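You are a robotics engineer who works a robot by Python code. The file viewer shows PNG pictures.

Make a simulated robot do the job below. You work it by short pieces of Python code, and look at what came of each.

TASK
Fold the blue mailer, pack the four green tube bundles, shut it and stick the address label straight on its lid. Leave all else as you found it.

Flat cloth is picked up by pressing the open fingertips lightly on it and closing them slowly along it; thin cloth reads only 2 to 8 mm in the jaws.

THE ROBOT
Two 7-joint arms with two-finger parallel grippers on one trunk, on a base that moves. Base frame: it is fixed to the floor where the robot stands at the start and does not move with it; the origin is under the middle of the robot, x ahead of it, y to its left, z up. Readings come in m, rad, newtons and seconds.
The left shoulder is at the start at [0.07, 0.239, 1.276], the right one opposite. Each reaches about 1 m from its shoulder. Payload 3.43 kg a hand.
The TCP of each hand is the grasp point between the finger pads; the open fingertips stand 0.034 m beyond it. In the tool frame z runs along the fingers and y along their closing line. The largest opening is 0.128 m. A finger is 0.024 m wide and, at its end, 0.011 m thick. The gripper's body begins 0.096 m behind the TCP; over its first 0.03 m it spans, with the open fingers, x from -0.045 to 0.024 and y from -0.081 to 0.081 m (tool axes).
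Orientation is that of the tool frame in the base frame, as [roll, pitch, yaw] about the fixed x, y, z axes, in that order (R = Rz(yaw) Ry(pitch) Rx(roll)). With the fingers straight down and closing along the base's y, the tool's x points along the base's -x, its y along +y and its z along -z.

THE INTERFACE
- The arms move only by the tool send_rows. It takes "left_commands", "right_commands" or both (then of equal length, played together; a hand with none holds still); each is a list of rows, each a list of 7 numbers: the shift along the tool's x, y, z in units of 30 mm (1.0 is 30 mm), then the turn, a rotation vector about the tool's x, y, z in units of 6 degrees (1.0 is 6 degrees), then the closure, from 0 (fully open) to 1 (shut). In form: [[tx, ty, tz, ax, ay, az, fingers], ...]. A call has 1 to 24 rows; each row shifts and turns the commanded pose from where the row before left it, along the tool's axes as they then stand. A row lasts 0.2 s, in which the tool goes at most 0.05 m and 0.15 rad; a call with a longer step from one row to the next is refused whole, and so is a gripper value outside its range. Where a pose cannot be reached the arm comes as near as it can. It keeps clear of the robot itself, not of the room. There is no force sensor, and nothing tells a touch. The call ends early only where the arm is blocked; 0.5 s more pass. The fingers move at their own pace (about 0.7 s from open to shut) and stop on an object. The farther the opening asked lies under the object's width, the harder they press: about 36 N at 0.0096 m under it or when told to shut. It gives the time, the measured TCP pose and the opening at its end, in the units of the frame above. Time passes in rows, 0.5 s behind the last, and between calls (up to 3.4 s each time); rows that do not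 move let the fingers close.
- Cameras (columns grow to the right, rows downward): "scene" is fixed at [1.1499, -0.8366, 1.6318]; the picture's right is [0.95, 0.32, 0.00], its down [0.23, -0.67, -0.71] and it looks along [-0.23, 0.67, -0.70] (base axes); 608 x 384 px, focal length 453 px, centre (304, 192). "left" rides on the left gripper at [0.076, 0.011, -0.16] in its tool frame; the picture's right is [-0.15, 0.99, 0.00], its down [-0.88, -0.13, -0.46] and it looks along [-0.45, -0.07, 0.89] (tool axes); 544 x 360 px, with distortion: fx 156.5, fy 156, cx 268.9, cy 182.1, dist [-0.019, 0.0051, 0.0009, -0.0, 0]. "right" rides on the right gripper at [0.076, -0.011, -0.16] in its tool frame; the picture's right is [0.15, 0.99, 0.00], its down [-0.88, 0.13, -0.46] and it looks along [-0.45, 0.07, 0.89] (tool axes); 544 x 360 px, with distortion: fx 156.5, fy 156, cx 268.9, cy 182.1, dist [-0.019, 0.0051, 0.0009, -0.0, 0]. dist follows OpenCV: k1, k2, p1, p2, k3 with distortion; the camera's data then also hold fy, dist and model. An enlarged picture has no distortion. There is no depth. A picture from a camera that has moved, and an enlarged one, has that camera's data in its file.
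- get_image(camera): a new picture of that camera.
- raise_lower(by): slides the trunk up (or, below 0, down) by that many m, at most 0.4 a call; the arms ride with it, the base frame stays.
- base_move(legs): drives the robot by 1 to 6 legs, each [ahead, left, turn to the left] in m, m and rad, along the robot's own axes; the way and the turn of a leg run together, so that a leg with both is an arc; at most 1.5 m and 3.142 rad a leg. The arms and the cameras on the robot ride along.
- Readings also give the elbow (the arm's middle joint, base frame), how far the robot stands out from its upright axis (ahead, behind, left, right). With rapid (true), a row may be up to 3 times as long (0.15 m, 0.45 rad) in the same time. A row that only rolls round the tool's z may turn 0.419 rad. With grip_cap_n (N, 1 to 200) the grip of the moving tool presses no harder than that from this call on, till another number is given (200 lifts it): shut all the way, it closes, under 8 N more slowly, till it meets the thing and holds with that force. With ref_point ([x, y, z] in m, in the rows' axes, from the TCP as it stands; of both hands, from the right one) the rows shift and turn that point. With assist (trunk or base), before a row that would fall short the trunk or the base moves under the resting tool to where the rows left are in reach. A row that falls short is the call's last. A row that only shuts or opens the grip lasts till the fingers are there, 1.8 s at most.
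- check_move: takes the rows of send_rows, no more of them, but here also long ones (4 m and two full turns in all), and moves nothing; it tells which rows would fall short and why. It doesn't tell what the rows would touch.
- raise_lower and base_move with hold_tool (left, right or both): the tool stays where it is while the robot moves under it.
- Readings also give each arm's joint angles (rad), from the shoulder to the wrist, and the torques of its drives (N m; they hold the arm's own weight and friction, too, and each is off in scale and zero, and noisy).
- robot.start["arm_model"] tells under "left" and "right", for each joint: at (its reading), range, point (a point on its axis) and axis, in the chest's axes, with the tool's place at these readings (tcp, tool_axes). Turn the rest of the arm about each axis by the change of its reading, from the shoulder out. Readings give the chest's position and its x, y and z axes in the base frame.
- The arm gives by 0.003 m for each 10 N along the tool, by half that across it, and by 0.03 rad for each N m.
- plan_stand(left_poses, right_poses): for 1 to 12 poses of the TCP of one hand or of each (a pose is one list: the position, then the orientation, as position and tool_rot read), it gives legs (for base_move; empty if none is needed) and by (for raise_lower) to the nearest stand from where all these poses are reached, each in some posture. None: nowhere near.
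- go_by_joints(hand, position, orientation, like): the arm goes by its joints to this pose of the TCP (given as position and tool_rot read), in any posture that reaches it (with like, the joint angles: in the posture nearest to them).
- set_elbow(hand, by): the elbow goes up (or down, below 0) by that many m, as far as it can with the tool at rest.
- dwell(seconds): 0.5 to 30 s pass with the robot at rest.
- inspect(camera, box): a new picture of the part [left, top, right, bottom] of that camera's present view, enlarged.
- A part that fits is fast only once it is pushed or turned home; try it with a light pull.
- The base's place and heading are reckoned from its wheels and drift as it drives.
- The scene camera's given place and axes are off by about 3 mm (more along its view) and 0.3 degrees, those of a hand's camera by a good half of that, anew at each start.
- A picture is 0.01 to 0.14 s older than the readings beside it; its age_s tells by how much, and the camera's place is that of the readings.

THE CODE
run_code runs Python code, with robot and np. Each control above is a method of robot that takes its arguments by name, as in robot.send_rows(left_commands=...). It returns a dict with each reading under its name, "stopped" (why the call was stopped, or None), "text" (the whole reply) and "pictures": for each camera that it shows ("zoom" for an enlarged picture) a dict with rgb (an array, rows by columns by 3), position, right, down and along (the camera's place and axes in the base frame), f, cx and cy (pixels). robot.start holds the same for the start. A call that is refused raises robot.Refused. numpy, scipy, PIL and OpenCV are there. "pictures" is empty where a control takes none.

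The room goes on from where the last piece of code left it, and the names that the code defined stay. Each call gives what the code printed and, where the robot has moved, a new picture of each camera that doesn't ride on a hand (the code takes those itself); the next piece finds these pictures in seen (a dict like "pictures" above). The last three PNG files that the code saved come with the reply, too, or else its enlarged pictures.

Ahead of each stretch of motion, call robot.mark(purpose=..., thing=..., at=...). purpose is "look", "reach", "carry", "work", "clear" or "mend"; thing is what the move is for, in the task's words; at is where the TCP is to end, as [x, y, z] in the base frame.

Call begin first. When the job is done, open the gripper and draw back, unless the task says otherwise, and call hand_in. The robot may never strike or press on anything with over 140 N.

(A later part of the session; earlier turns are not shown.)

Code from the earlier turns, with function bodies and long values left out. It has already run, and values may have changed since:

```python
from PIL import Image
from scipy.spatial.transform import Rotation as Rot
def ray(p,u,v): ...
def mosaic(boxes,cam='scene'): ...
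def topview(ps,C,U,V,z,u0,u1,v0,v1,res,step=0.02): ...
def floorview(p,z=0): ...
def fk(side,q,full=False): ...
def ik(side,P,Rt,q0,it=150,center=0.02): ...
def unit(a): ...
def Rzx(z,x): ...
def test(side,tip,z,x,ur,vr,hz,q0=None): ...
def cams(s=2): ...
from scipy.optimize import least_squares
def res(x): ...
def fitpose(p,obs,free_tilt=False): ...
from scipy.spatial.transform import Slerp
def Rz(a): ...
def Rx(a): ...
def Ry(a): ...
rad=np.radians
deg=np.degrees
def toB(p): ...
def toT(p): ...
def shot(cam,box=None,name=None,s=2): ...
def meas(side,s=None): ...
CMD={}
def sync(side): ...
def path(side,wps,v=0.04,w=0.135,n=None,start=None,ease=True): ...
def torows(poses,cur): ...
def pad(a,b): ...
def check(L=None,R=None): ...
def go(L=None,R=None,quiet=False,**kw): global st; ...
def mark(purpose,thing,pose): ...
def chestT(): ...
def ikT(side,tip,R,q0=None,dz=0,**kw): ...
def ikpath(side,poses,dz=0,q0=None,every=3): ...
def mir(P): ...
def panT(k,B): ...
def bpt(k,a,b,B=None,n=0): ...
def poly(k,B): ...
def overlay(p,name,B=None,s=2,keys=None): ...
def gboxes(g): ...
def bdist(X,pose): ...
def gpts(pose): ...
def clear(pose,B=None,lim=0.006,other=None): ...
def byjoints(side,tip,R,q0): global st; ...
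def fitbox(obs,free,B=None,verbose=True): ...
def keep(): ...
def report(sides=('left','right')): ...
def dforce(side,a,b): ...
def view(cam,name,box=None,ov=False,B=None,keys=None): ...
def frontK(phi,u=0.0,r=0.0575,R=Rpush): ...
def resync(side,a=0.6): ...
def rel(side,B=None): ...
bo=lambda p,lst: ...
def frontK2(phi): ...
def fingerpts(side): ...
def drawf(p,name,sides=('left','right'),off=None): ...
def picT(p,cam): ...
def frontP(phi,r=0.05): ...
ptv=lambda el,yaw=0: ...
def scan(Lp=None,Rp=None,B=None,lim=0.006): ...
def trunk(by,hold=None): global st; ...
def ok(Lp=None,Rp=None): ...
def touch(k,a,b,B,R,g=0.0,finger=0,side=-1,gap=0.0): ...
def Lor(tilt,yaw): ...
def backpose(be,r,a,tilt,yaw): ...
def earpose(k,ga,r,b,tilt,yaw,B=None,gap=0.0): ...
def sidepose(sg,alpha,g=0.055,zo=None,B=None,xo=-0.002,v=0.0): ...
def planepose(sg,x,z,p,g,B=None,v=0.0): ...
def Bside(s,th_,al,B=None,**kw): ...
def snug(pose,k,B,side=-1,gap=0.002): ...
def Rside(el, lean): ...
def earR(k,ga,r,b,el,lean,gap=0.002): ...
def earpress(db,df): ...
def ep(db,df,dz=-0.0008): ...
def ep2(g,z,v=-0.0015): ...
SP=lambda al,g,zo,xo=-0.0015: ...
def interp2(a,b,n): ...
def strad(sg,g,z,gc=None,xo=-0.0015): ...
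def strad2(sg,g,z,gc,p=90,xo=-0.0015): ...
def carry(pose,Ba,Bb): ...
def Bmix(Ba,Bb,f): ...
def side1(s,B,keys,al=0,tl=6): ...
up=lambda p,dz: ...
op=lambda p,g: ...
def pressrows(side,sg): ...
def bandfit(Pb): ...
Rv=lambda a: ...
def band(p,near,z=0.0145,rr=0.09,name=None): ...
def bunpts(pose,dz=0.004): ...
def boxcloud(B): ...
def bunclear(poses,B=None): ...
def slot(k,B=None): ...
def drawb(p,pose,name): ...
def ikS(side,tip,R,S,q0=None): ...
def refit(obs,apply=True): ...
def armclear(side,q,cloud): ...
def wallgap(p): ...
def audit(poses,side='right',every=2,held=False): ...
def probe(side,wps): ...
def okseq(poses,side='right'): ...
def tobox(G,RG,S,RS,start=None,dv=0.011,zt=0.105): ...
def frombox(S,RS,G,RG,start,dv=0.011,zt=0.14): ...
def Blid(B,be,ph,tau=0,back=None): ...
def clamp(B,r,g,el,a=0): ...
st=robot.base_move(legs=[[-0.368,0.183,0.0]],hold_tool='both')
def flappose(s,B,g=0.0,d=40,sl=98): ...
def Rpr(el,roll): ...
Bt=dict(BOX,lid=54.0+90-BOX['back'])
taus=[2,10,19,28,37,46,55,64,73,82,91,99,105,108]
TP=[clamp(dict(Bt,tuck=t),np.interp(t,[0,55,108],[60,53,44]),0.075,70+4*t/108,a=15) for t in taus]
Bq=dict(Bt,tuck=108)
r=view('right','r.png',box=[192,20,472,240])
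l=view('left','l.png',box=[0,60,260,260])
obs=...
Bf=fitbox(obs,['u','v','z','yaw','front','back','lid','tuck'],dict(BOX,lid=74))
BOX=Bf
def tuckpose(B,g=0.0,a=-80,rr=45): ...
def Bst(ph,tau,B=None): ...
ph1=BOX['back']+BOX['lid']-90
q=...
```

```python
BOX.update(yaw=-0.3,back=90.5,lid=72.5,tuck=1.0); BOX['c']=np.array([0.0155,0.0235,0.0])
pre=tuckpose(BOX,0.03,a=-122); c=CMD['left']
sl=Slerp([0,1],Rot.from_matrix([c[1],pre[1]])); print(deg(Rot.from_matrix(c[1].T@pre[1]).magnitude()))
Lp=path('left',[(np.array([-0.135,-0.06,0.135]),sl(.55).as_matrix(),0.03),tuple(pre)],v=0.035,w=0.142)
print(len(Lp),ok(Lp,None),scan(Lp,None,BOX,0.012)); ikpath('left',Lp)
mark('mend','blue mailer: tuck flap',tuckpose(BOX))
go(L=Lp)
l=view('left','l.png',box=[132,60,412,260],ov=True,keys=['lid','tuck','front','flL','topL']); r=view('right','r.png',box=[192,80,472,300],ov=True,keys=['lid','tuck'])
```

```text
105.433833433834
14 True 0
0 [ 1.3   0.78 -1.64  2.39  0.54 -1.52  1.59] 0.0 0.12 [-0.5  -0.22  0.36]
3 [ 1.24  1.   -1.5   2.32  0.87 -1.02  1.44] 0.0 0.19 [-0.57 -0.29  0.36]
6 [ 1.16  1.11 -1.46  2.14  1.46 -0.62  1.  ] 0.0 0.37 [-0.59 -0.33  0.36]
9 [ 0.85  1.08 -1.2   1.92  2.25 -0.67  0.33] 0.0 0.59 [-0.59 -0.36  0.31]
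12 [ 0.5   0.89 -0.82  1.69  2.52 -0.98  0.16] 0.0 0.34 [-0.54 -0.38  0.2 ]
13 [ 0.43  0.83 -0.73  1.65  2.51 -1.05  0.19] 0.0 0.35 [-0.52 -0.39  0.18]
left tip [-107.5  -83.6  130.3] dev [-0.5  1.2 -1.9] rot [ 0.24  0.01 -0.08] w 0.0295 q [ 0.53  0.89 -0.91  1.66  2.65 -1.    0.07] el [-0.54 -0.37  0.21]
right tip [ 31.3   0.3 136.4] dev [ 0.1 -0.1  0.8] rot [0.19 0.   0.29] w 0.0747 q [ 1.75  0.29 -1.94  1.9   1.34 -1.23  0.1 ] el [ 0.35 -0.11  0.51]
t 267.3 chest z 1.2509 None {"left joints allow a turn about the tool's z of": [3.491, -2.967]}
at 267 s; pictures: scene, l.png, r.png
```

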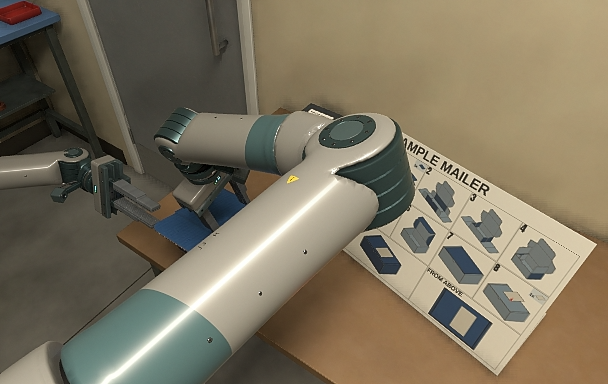

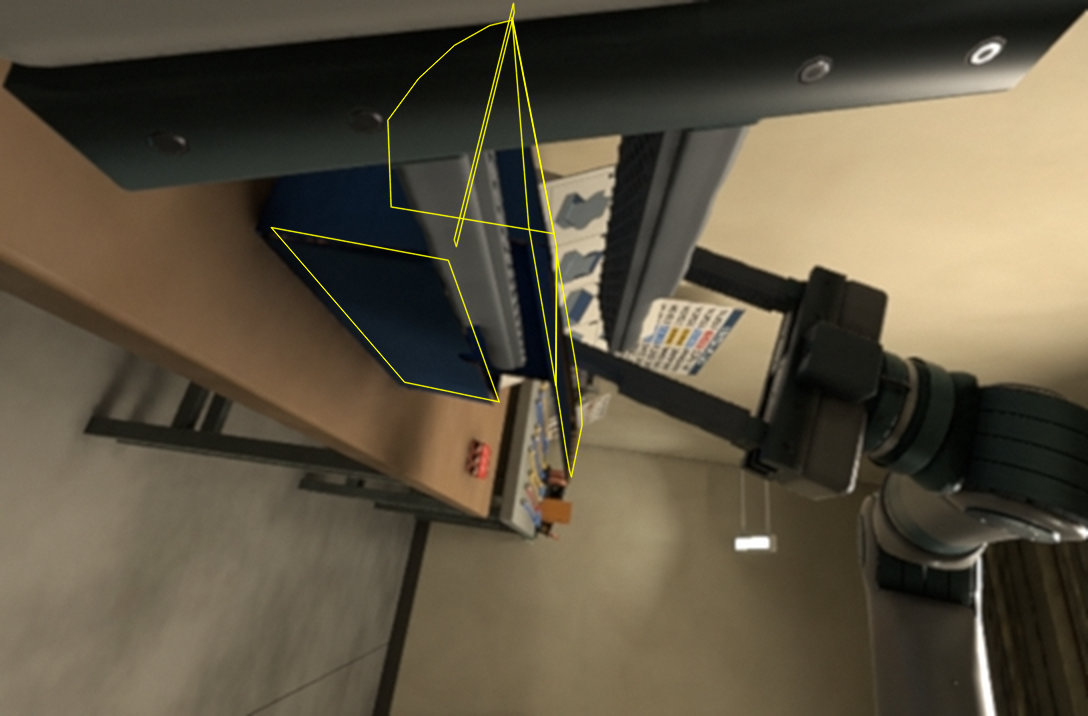

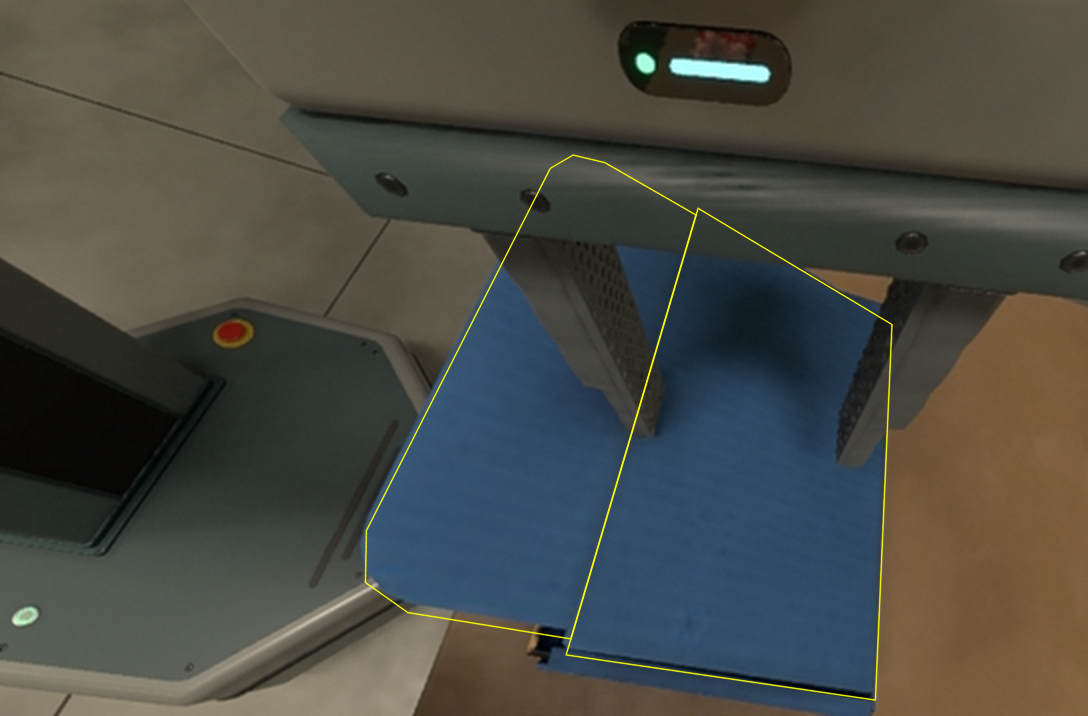

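```python
def clamp2(B,r_,g,gapB=0.0,a=15):
    from scipy.optimize import brentq
    Rk,t=panT('lid',B); n=-Rk[:,2]; o=bpt('lid',0,250,B)
    def f(el):
        p=clamp(B,r_,g,el,a); X=np.array([[0,-g/2,0],[0,-g/2-0.009,0]])@p[1].T+p[0]
        return ((X-o)@n).min()-0.0013-gapB
    el=brentq(f,35,110); return clamp(B,r_,g,el,a),el
def clamp(B,r,g,el,a=0):
    Rb,_=panT('base',B); R=Rb@Rzx([0,np.cos(rad(el)),-np.sin(rad(el))],[1,0,0])
    return [touch('tuck',a,301+r,B,R,g,finger=1,gap=-0.0015),R,g]
print(clamp(BOX,45,0.058,70)[1][:,1])
for ph,tau,gb in[(55,98,0.003),(55,108,0.0),(62,108,0),(68,108,0)]:
    B=Bst(ph,tau); p,el=clamp2(B,45,0.058,gb); print(ph,tau,round(el,1),np.round(p[0],3),clear(p,B,0.012,other=tuckpose(Bst(55,97)) if tau<100 else None))
resync('left',0.5)
pin=tuckpose(BOX,0.02); Lp=path('left',[tuple(pin)],v=0.022)+[[pin[0],pin[1],0.0]]
go(L=Lp,grip_cap_n=25)
```

```text
[-0.0049 -0.9397 -0.342 ]
55 98 73.6 [ 0.03  -0.014  0.133] [('lid', 'f-tip', 4.4), ('tuck', 'f+tip', 1.5)]
55 108 78.6 [ 0.03  -0.007  0.127] [('lid', 'f-tip', 1.3), ('tuck', 'f+tip', 1.4)]
62 108 71.6 [ 0.03  -0.013  0.114] [('lid', 'f-tip', 1.3), ('tuck', 'f+tip', 1.4)]
68 108 65.6 [ 0.03  -0.016  0.102] [('front', 'f+tip', 10.2), ('lid', 'f-tip', 1.3), ('tuck', 'f+tip', 1.4)]
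left tip [-65.2 -83.3 131.8] dev [-0.1  1.8 -0.3] rot [ 0.07 -0.04 -0.23] w 0.0019 q [ 0.5   0.81 -0.85  1.7   2.52 -0.94  0.17] el [-0.52 -0.37  0.18]
right tip [ 31.3   0.3 136.3] dev [ 0.1 -0.1  0.7] rot [0.19 0.   0.29] w 0.0747 q [ 1.75  0.29 -1.94  1.9   1.34 -1.23  0.1 ] el [ 0.35 -0.11  0.51]
t 269.6 chest z 1.2519 None {"left joints allow a turn about the tool's z of": [3.665, -2.967]}
at 270 s; pictures: scene
```

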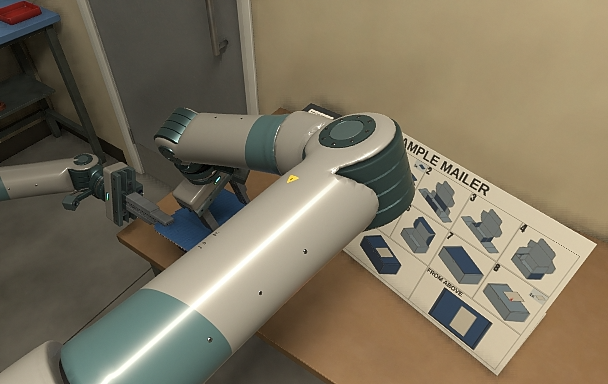

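```python
seq=[(73,1),(72.5,2),(71,6),(68.5,13),(65.5,22),(62.5,31),(59.5,40),(57,49),(55.5,57),(55,65),(55,73),(55,81),(55,88),(55,93),(55,96)]
BB=[Bst(*x) for x in seq]; LT=[tuckpose(b) for b in BB]
PC,el=clamp2(Bst(55,98),45,0.058,0.003); W=[PC[0]-PC[1][:,2]*0.052,PC[1],0.058]
c=CMD['right']; Rp=path('right',[(c[0]+[0,-0.012,0.028],None,0.07),tuple(W)],v=0.02)
print(len(Rp),ok(LT,Rp))
for i,(b,lp) in enumerate(zip(BB,LT)):
    rp=Rp[min(i,len(Rp)-1)]; x=clear(rp,b,0.008,other=lp); y=[k for k in clear(lp,b,0.008) if k[0]!='tuck']
    if x or y: print(i,x,y)
mark('work','blue mailer: tuck flap',LT[-1])
go(L=LT,R=Rp)
Bq=BB[-1]
l=view('left','l.png',box=[132,60,412,260],ov=True,B=Bq,keys=['lid','tuck','front','flL','topL']); r=view('right','r.png',box=[172,40,412,220],ov=True,B=Bq,keys=['lid','tuck','front'])
```

```text
4 True
12 [] [('flL', 'f+', 6.5)]
13 [] [('flL', 'f+tip', 5.3)]
14 [] [('flL', 'f+tip', 3.5)]
left tip [-64.9 -42.9 120. ] dev [-0.   0.4 -2. ] rot [ 0.14  0.17 -0.22] w 0.0019 q [ 0.43  0.61 -0.56  1.54  2.27 -1.16 -1.01] el [-0.45 -0.36  0.13]
right tip [ 29.1 -28.9 182.8] dev [-1.1 -0.2 -0.5] rot [0.12 0.11 0.22] w 0.0576 q [ 1.84  0.3  -1.9   2.    1.4  -1.28  0.17] el [ 0.35 -0.12  0.55]
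t 273.3 chest z 1.251 None {"left joints allow a turn about the tool's z of": [2.094, -4.363], "right joints allow a turn about the tool's z of": [2.967, -3.142]}
at 273 s; pictures: scene, l.png, r.png
```

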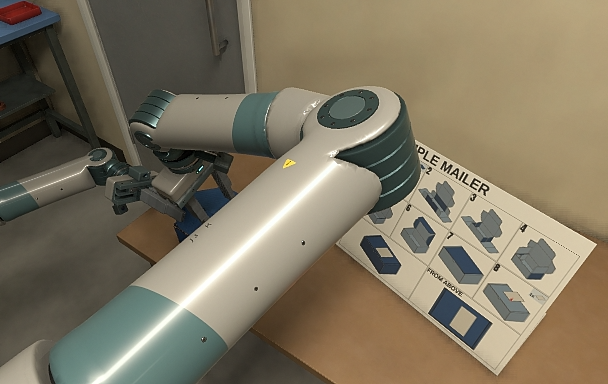

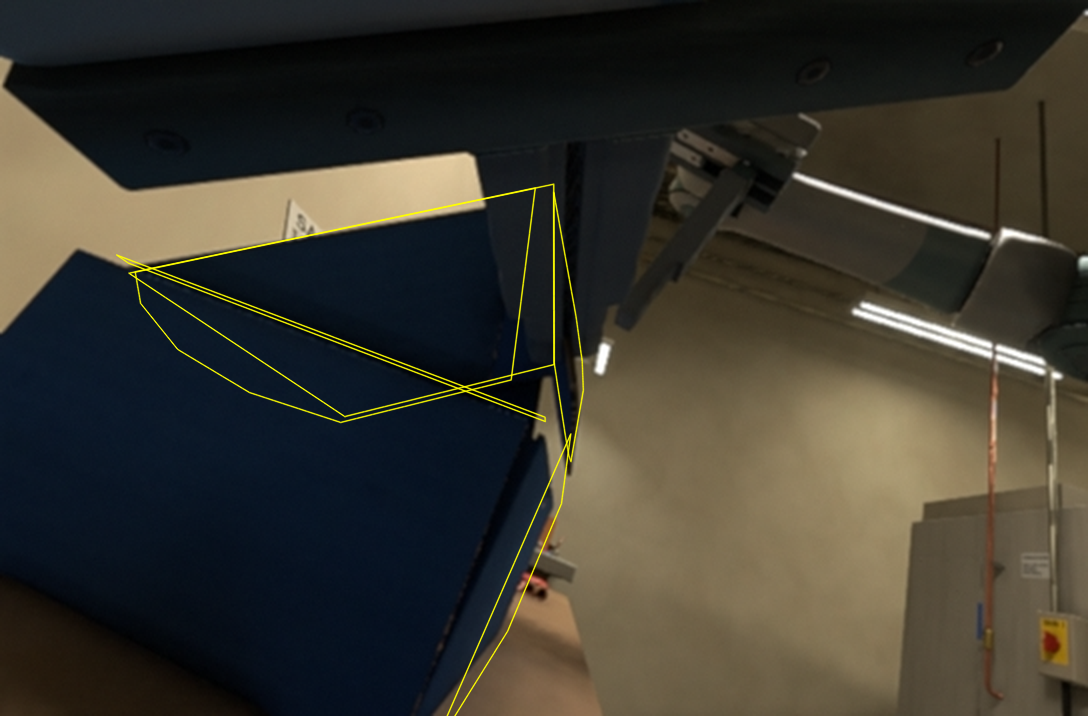

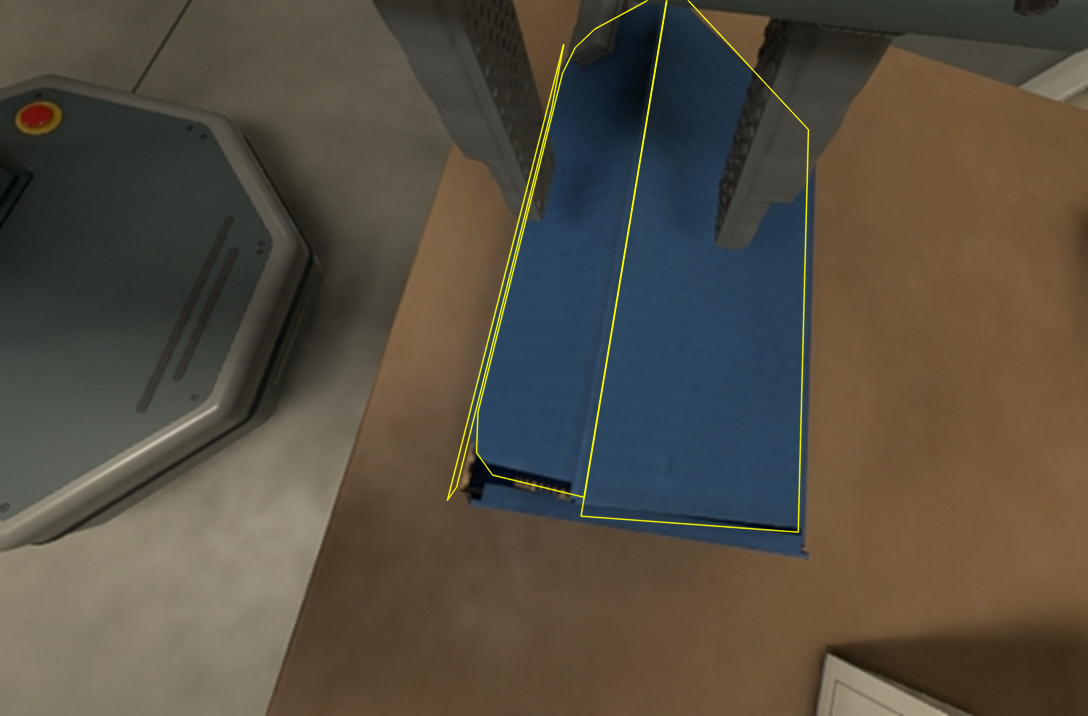

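```python
def bright(p,name,gam=0.55):
    im=(255*(p['rgb']/255.)**gam).astype(np.uint8); Image.fromarray(im).resize((im.shape[1]*2,im.shape[0]*2),Image.LANCZOS).save(name)
l=view('left','l.png',box=[222,30,452,210]); bright(l,'l.png'); r=view('right','r.png',box=[202,60,352,160]); a=view('scene','a.png',box=[155,190,235,270])
```

```text
at 273 s; pictures: l.png, r.png, a.png
```

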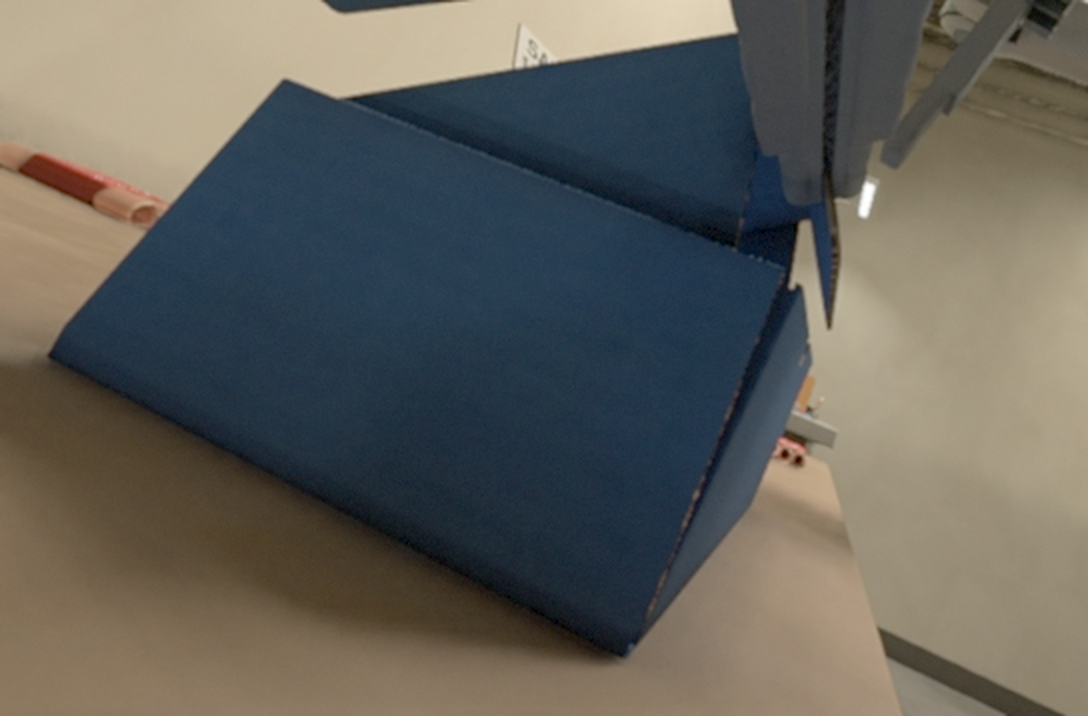

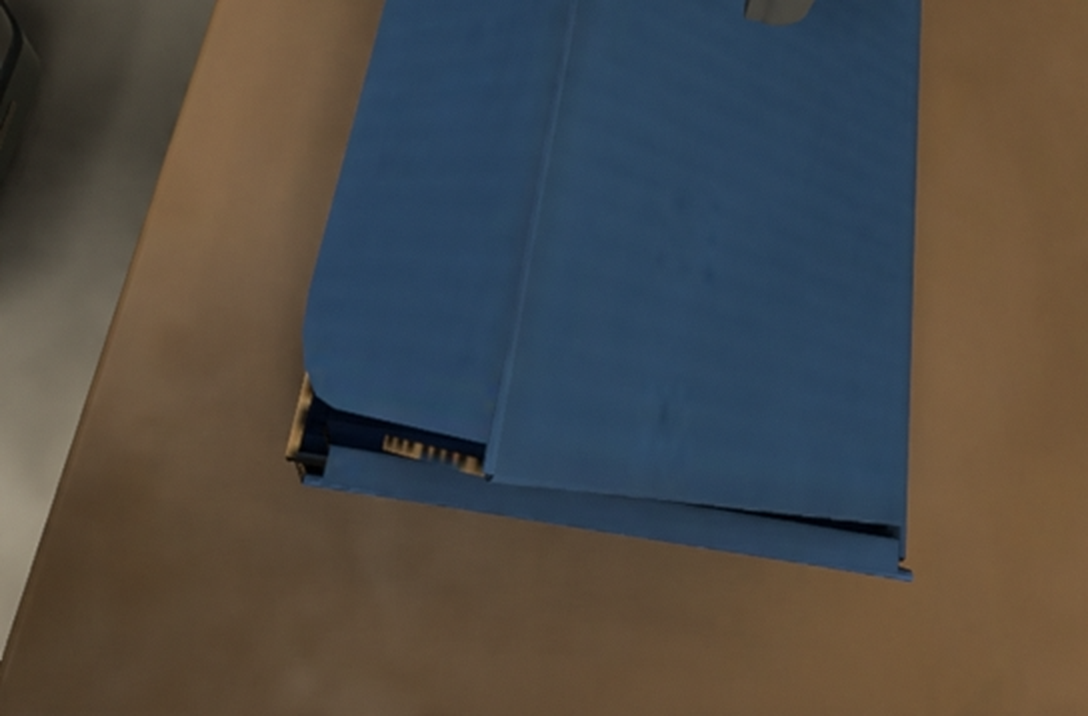

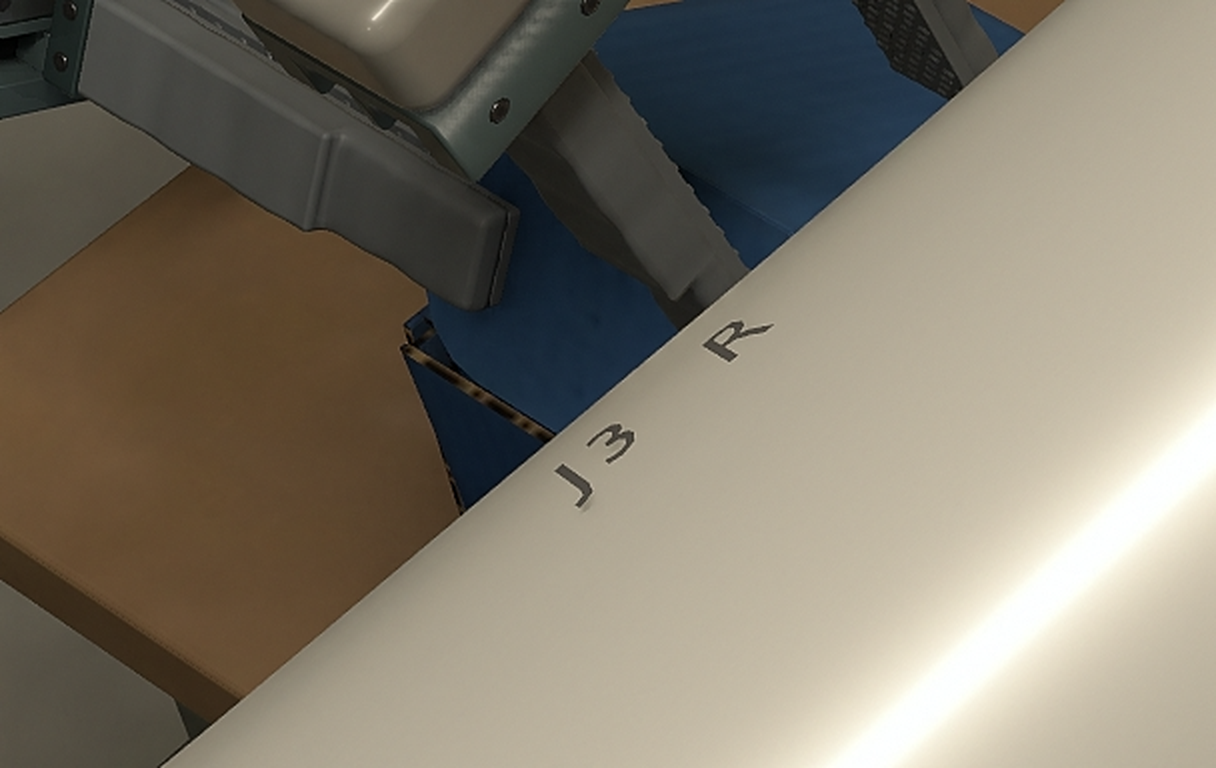

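```python
obs=[(r,'front',115,-154,290,458),(r,'owR',196.5,-77.5,303,482),(r,'owR',196.5,77,912,576),(r,'lid',107,301,492,476),(r,'tuck',102,352,335,409),(r,'lid',107,153,903,526),
(l,'base',-118,76.5,53,355),(l,'base',-118,-76.5,624,653),(l,'owL',-196.5,77,284,82),(l,'owL',-196.5,-77.5,783,269),(l,'front',-115,-154,797,288),(l,'tuck',-82,372,830,328),(a,'front',-115,-154,405,347)]
Bf=fitbox(obs,['u','v','z','yaw','rx','front','back','lid','tuck'],BB[-1]); print('phi',Bf['back']+Bf['lid']-90)
for o in obs: X=bpt(o[1],o[2],o[3],Bf); oo,d=ray(o[0],o[4]/2,o[5]/2); print(o[1:4],np.round((oo+d*((X-oo)@d)-X)*1000,1))
t,R=meas('left'); Rk,tk=panT('tuck',Bf); print('pinch in tuck frame',Rk.T@(t-tk),deg(Rot.from_matrix(Rk.T@R).as_rotvec()))
t2=tuckpose(Bf); print(deg(Rot.from_matrix(R@t2[1].T).as_rotvec()))
```

```text
{'u': 13.4, 'v': 29.2, 'z': -3.9, 'yaw': -0.7, 'rx': -0.3, 'front': 86.0, 'back': 86.0, 'lid': 68.7, 'tuck': 85.1} res [ 3.4  1.5  1.5  8.9  2.6 10.7  6.5  3.8  0.8  1.1  2.6 10.1  0.2]
phi 64.62326728591609
('front', 115, -154) [-1.3 -0.3 -0.1]
('owR', 196.5, -77.5) [-0.2 -0.6 -0.1]
('owR', 196.5, 77) [-0.6  0.3  0.1]
('lid', 107, 301) [0.1 3.3 0.7]
('tuck', 102, 352) [-0.1  1.1  0.1]
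('lid', 107, 153) [-0.  -4.6 -2.7]
('base', -118, 76.5) [ 1.  -0.4  1.5]
('base', -118, -76.5) [-0.   1.3  0.4]
('owL', -196.5, 77) [ 0.1 -0.2  0.3]
('owL', -196.5, -77.5) [-0.1  0.5  0.2]
('front', -115, -154) [ 0.2  0.4 -1.2]
('tuck', -82, 372) [ 0.6 -3.9 -4.1]
('front', -115, -154) [-0.1 -0.1  0. ]
pinch in tuck frame [-0.0774  0.3261 -0.0107] [70.3522 68.3335 70.7119]
[1.7323 0.1533 0.1651]
at 273 s; pictures: none, as the robot has not moved
```

```python
obs[11]=(l,'tuck',82,372,830,326)
def fit2(obs,free,B,extra):
    def mk(x):
        b=dict(B); b['c']=np.array(B['c'],float)
        for k,val in zip(free,x):
            if k in('u','v','z'): b['c']['uvz'.index(k)]=val/1000
            else: b[k]=val
        return b
    def res(x):
        b=mk(x); o_=[]
        for o in obs:
            X=bpt(o[1],o[2],o[3],b); oo,d=ray(o[0],o[4]/2,o[5]/2); o_.append((oo+d*((X-oo)@d)-X)*1000)
        return np.concatenate(o_+[extra(b)])
    x0=[B['c']['uvz'.index(k)]*1000 if k in('u','v','z') else B.get(k,0.) for k in free]
    o=least_squares(res,x0); print(dict(zip(free,np.round(o.x,1).tolist())),np.round(np.linalg.norm(o.fun[:3*len(obs)].reshape(-1,3),axis=1),1),np.round(o.fun[3*len(obs):],1)); return mk(o.x)
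def pinchres(b):
    Rk,tk=panT('tuck',b); y=Rk.T@(t-tk); return np.array([y[2]*2000,(y[1]-0.346)*300,2*deg(np.arcsin(Rk[:,1]@R[:,1]))])
Bf=fit2(obs,['u','v','z','yaw','rx','front','back','lid','tuck'],BB[-1],pinchres); print('phi',Bf['back']+Bf['lid']-90)
overlay(r,'r.png',Bf,keys=['lid','tuck','front','topR','flR']); overlay(l,'l.png',Bf,keys=['lid','tuck','front','owL','flL']); overlay(a,'a.png',Bf,keys=['lid','tuck','front','owL'])
print(bpt('tuck',0,372,Bf),bpt('front',0,-154,Bf),bpt('lid',0,301,Bf),bpt('lid',0,153,Bf))
```

```text
{'u': 12.9, 'v': 29.9, 'z': -2.9, 'yaw': -0.6, 'rx': 0.5, 'front': 86.4, 'back': 93.5, 'lid': 52.8, 'tuck': 93.8} [1.1 0.3 0.5 0.7 0.4 2.6 1.8 1.  1.9 1.2 1.1 0.8 0.2] [-1.9 -1.3 -1. ]
phi 56.33670628306106
[ 0.012  -0.0578  0.0931] [ 0.0121 -0.0522  0.0737] [ 0.0124 -0.023   0.155 ] [0.0137 0.101  0.0741]
at 273 s; pictures: r.png, l.png, a.png
```

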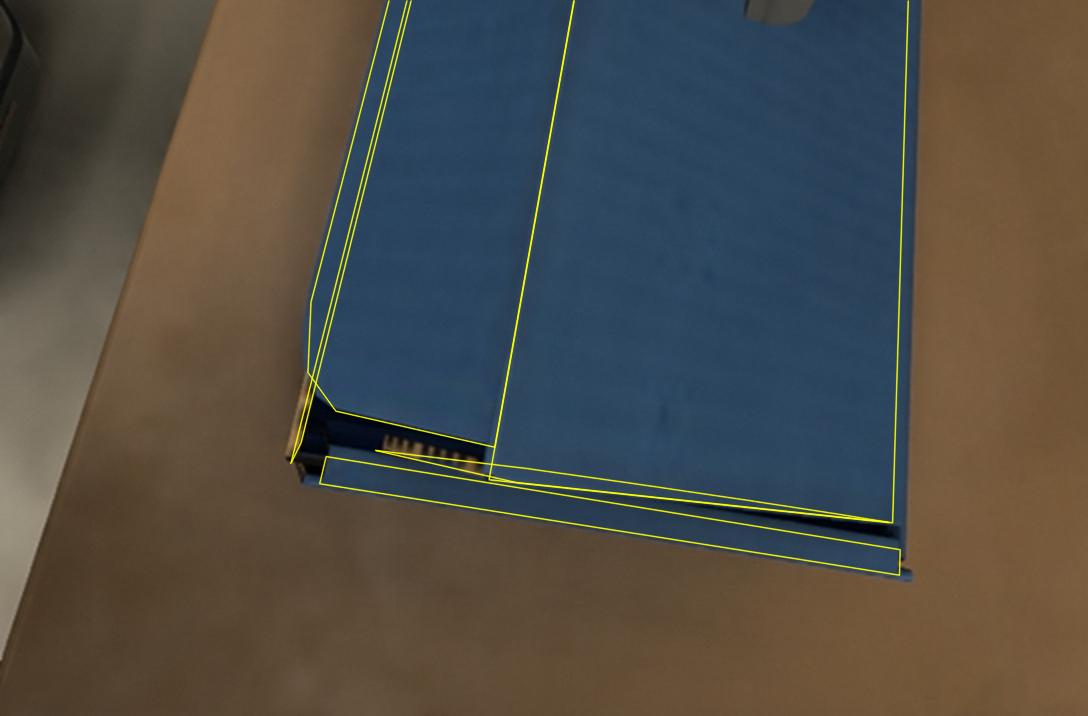

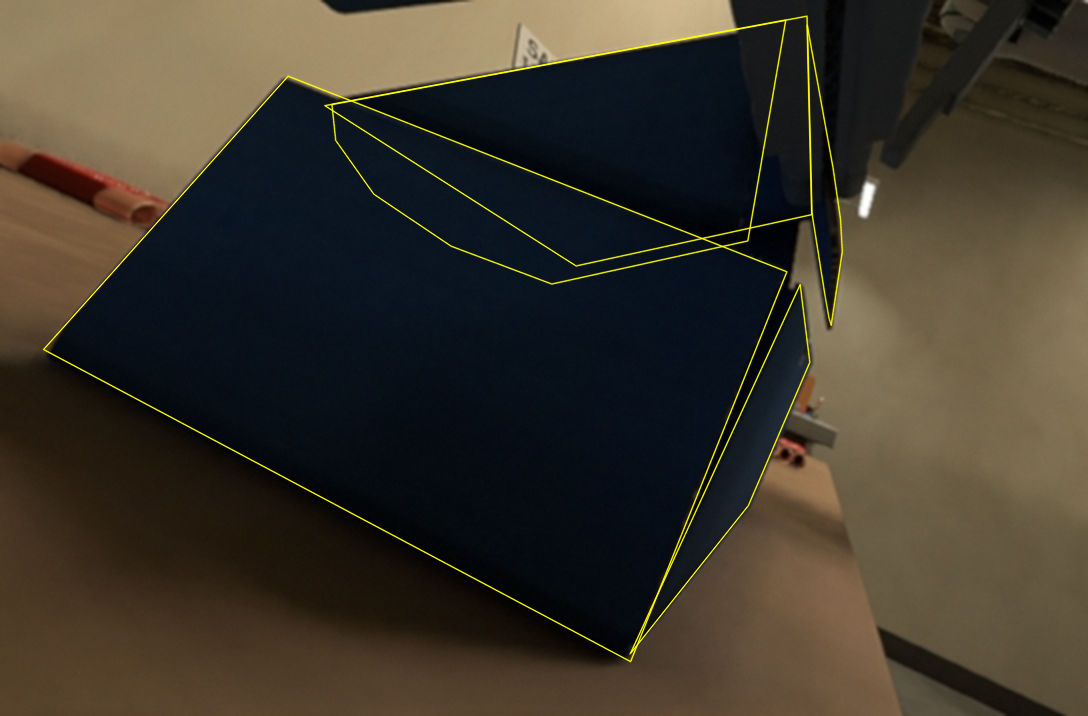

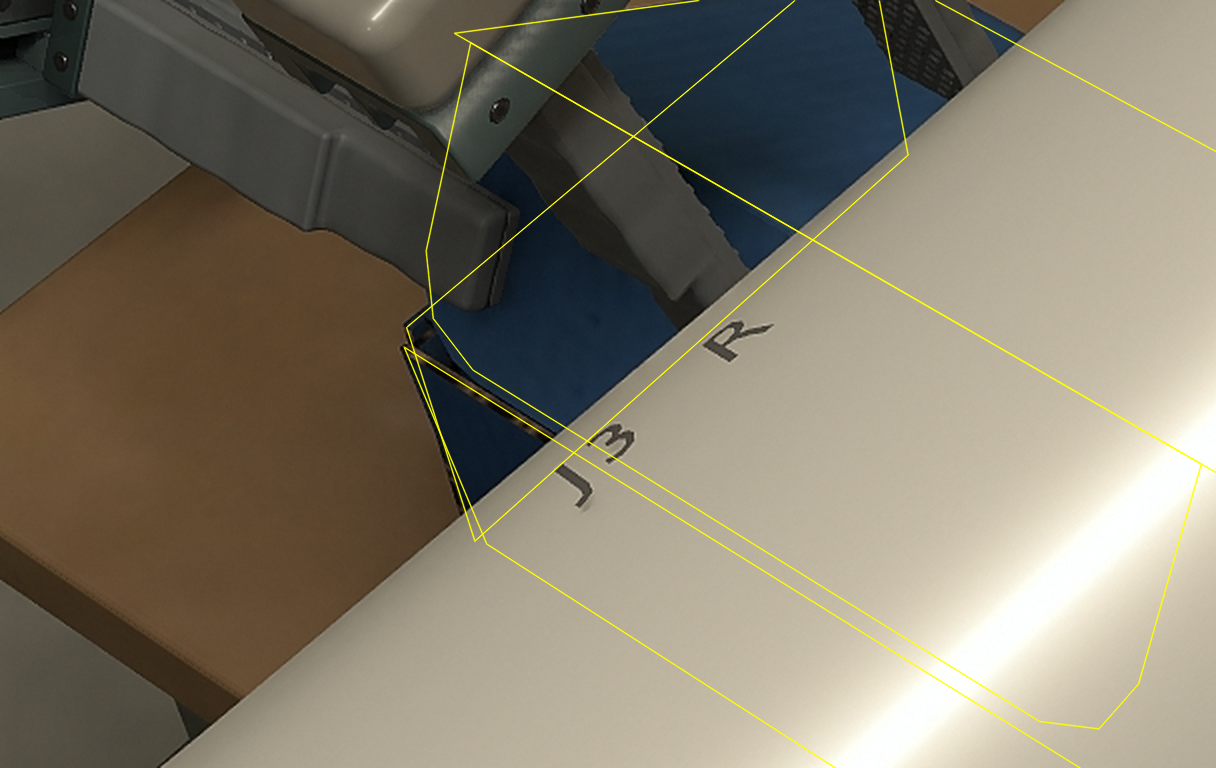

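```python
BOX=Bf; ph=BOX['back']+BOX['lid']-90
def follow(p,k,Ba,Bb):
    Ra,ta=panT(k,Ba); Rb,tb=panT(k,Bb); return [tb+Rb@Ra.T@(p[0]-ta),Rb@Ra.T@p[1],p[2]]
B99=Bst(ph,99); L0=list(CMD['left'])
PC,el=clamp2(B99,46,0.058,0.0005); print(el,PC[0],clear(PC,B99,0.01,other=L0))
Rp=path('right',[(PC[0]-PC[1][:,2]*0.015,PC[1],0.058),(*PC,0.008)],v=0.02)
Lp=[follow(L0,'tuck',BOX,Bst(ph,t_)) for t_ in(96,98,99)]
print(len(Rp),ok(Lp,Rp)); s0=st
go(L=Lp,R=Rp); print(dforce('right',s0,st)[0],dforce('left',s0,st)[0])
BOX=B99
l=view('left','l.png',box=[182,60,382,210],ov=False); bright(l,'l.png'); r=view('right','r.png',box=[182,60,372,200],ov=True,keys=['lid','tuck','front'])
```

```text
74.42921000266986 [ 0.0275 -0.0138  0.1248] [('lid', 'f-tip', 3.3), ('tuck', 'f+tip', 1.4)]
6 True
left tip [-63.7 -39.7 118.9] dev [ 1.1  0.5 -1.4] rot [-0.04  0.22 -0.16] w 0.0019 q [ 0.43  0.6  -0.54  1.53  2.25 -1.18 -1.09] el [-0.44 -0.36  0.13]
right tip [ 25.9 -15.1 125.8] dev [-1.6 -1.3  1. ] rot [0.08 0.11 0.07] w 0.0581 q [ 1.75  0.27 -1.96  1.93  1.32 -1.23  0.18] el [ 0.34 -0.11  0.51]
t 274.8 chest z 1.2485 None {"left joints allow a turn about the tool's z of": [2.094, -4.538], "right joints allow a turn about the tool's z of": [2.967, -3.142]}
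[-0.4036  2.1669 -0.227 ] [-1.4108 -1.5815  1.5198]
at 275 s; pictures: scene, l.png, r.png
```

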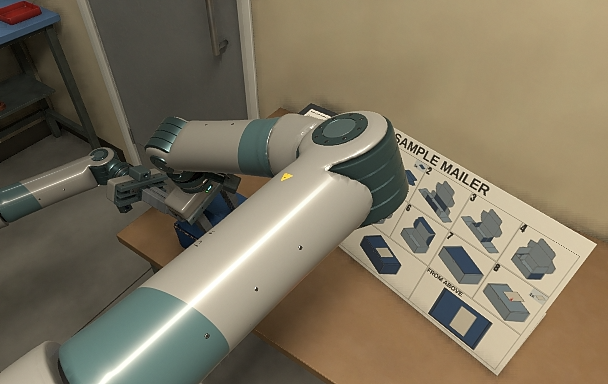

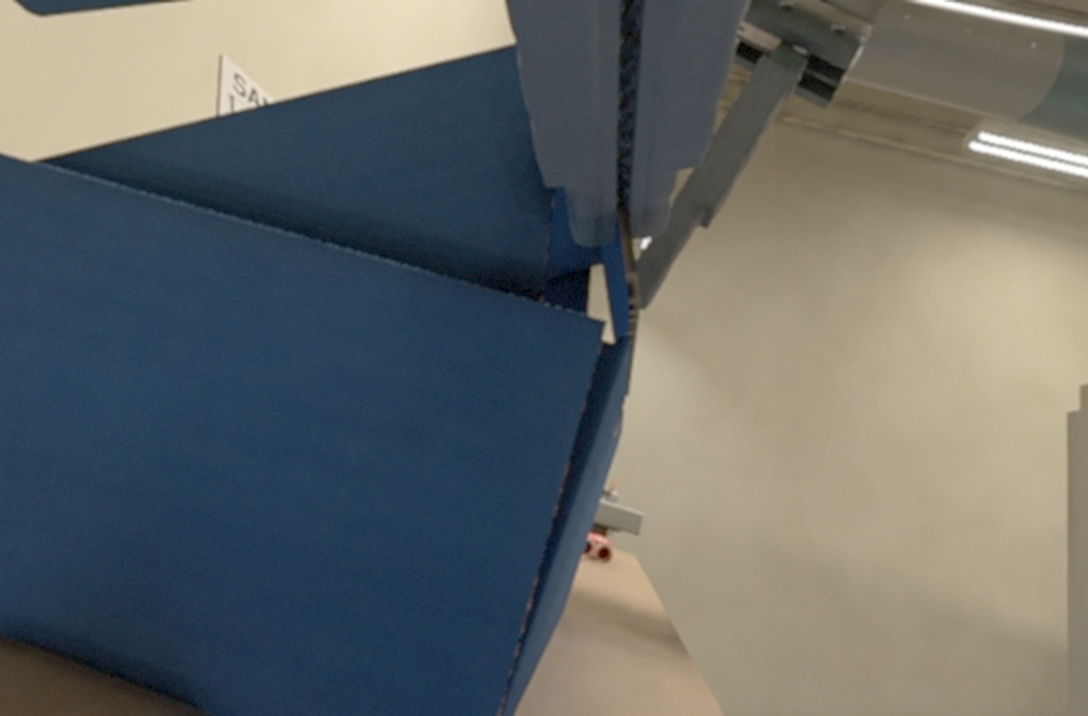

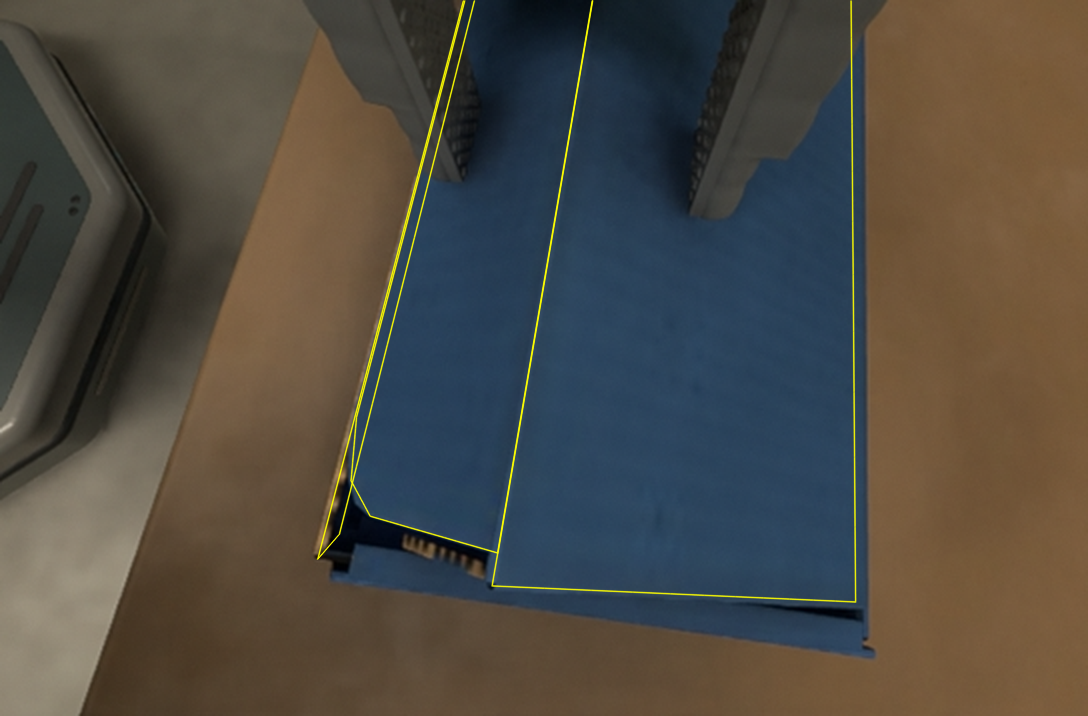

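```python
c=CMD['left']; out=-panT('tuck',BOX)[0][:,2]; z=c[1][:,2]
Lp=[[c[0]+out*0.001,c[1],0.0075],[c[0]+out*0.0025-z*0.004,c[1],0.0075],[c[0]+out*0.0025-z*0.018,c[1],0.0075],[c[0]+out*0.003-z*0.036,c[1],0.0075],[c[0]+out*0.004-z*0.052,c[1],0.0075]]
Rq=[clamp2(Bst(ph,t_),r_,0.058,g_)[0] for t_,r_,g_ in[(102,46.5,0.001),(106,47,0.001),(109,47.5,0.0007),(111,48,0.0005)]]
Rp=[CMD['right']]*4+Rq
print(ok(Lp,Rp))
go(L=Lp,R=Rp,grip_cap_n=200)
Bq=Bst(ph,111)
l=view('left','l.png',box=[202,80,402,230],ov=True,B=Bq,keys=['lid','tuck','front']); r=view('right','r.png',box=[182,60,372,200],ov=True,B=Bq,keys=['lid','tuck','front'])
```

```text
True
left tip [-115.8  -42.7  120.7] dev [ 1.   0.9 -1.2] rot [ 0.07 -0.11 -0.09] w 0.0081 q [ 0.4   0.65 -0.48  1.49  2.31 -1.27 -1.13] el [-0.47 -0.37  0.14]
right tip [ 26.2  -6.7 120.3] dev [-1.4 -0.5  0.8] rot [ 0.13 -0.17  0.25] w 0.058 q [ 1.74  0.27 -1.97  1.92  1.29 -1.22  0.18] el [ 0.34 -0.11  0.51]
t 276.9 chest z 1.2485 None {"left joints allow a turn about the tool's z of": [2.094, -4.538], "right joints allow a turn about the tool's z of": [3.316, -3.316]}
at 277 s; pictures: scene, l.png, r.png
```

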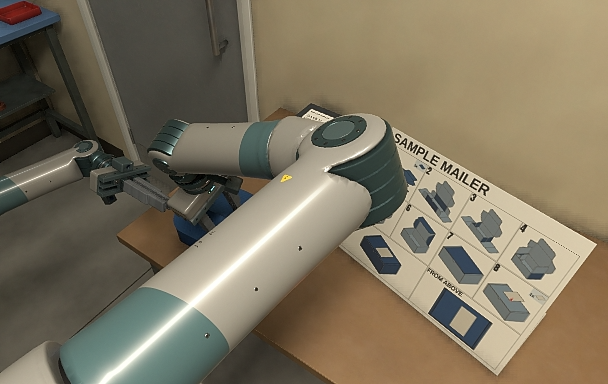

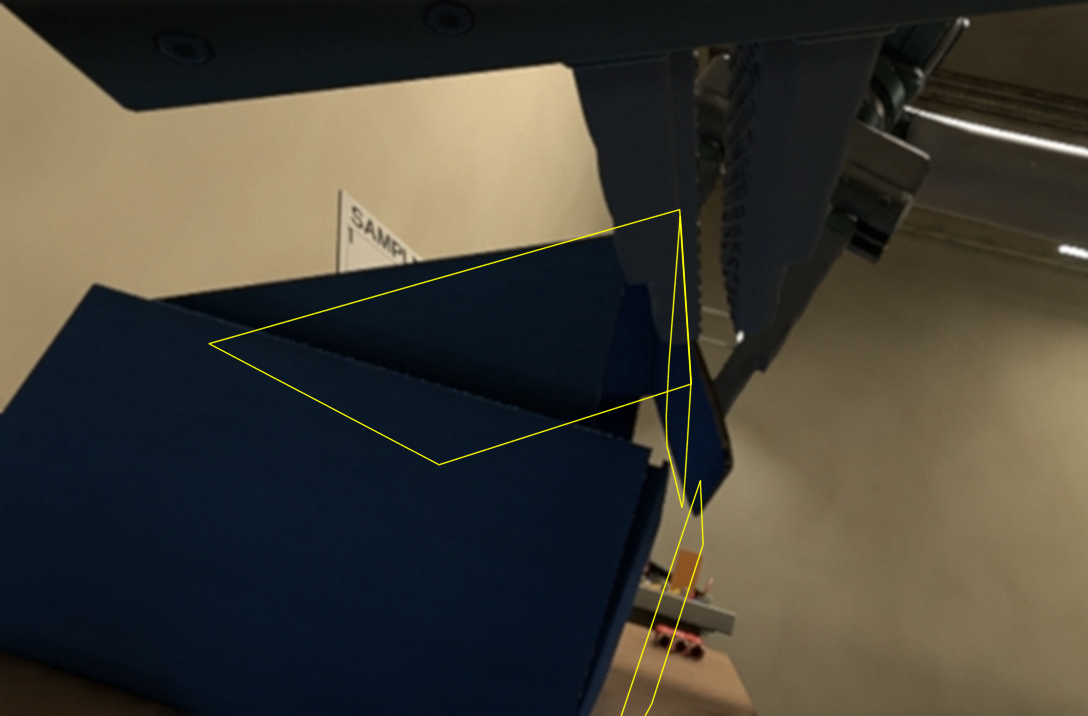

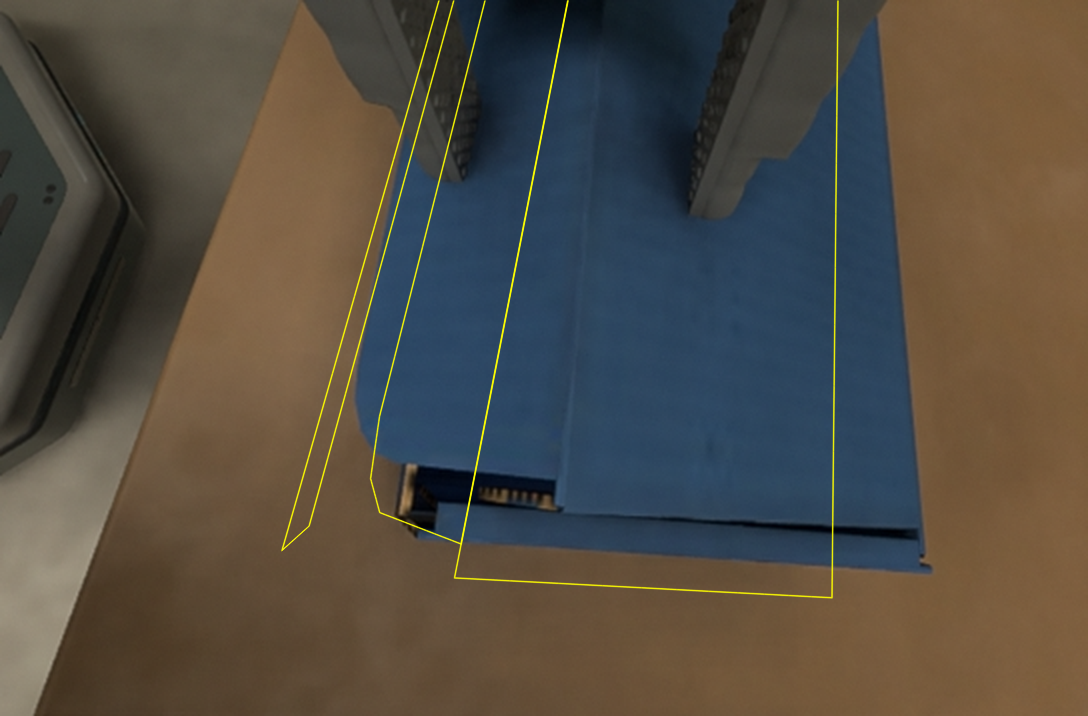

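```python
l=view('left','l.png',box=[222,50,432,215]); bright(l,'l.png'); r=view('right','r.png',box=[182,60,352,170]); a=view('scene','a.png',box=[155,185,235,265])
```

```text
at 277 s; pictures: l.png, r.png, a.png
```

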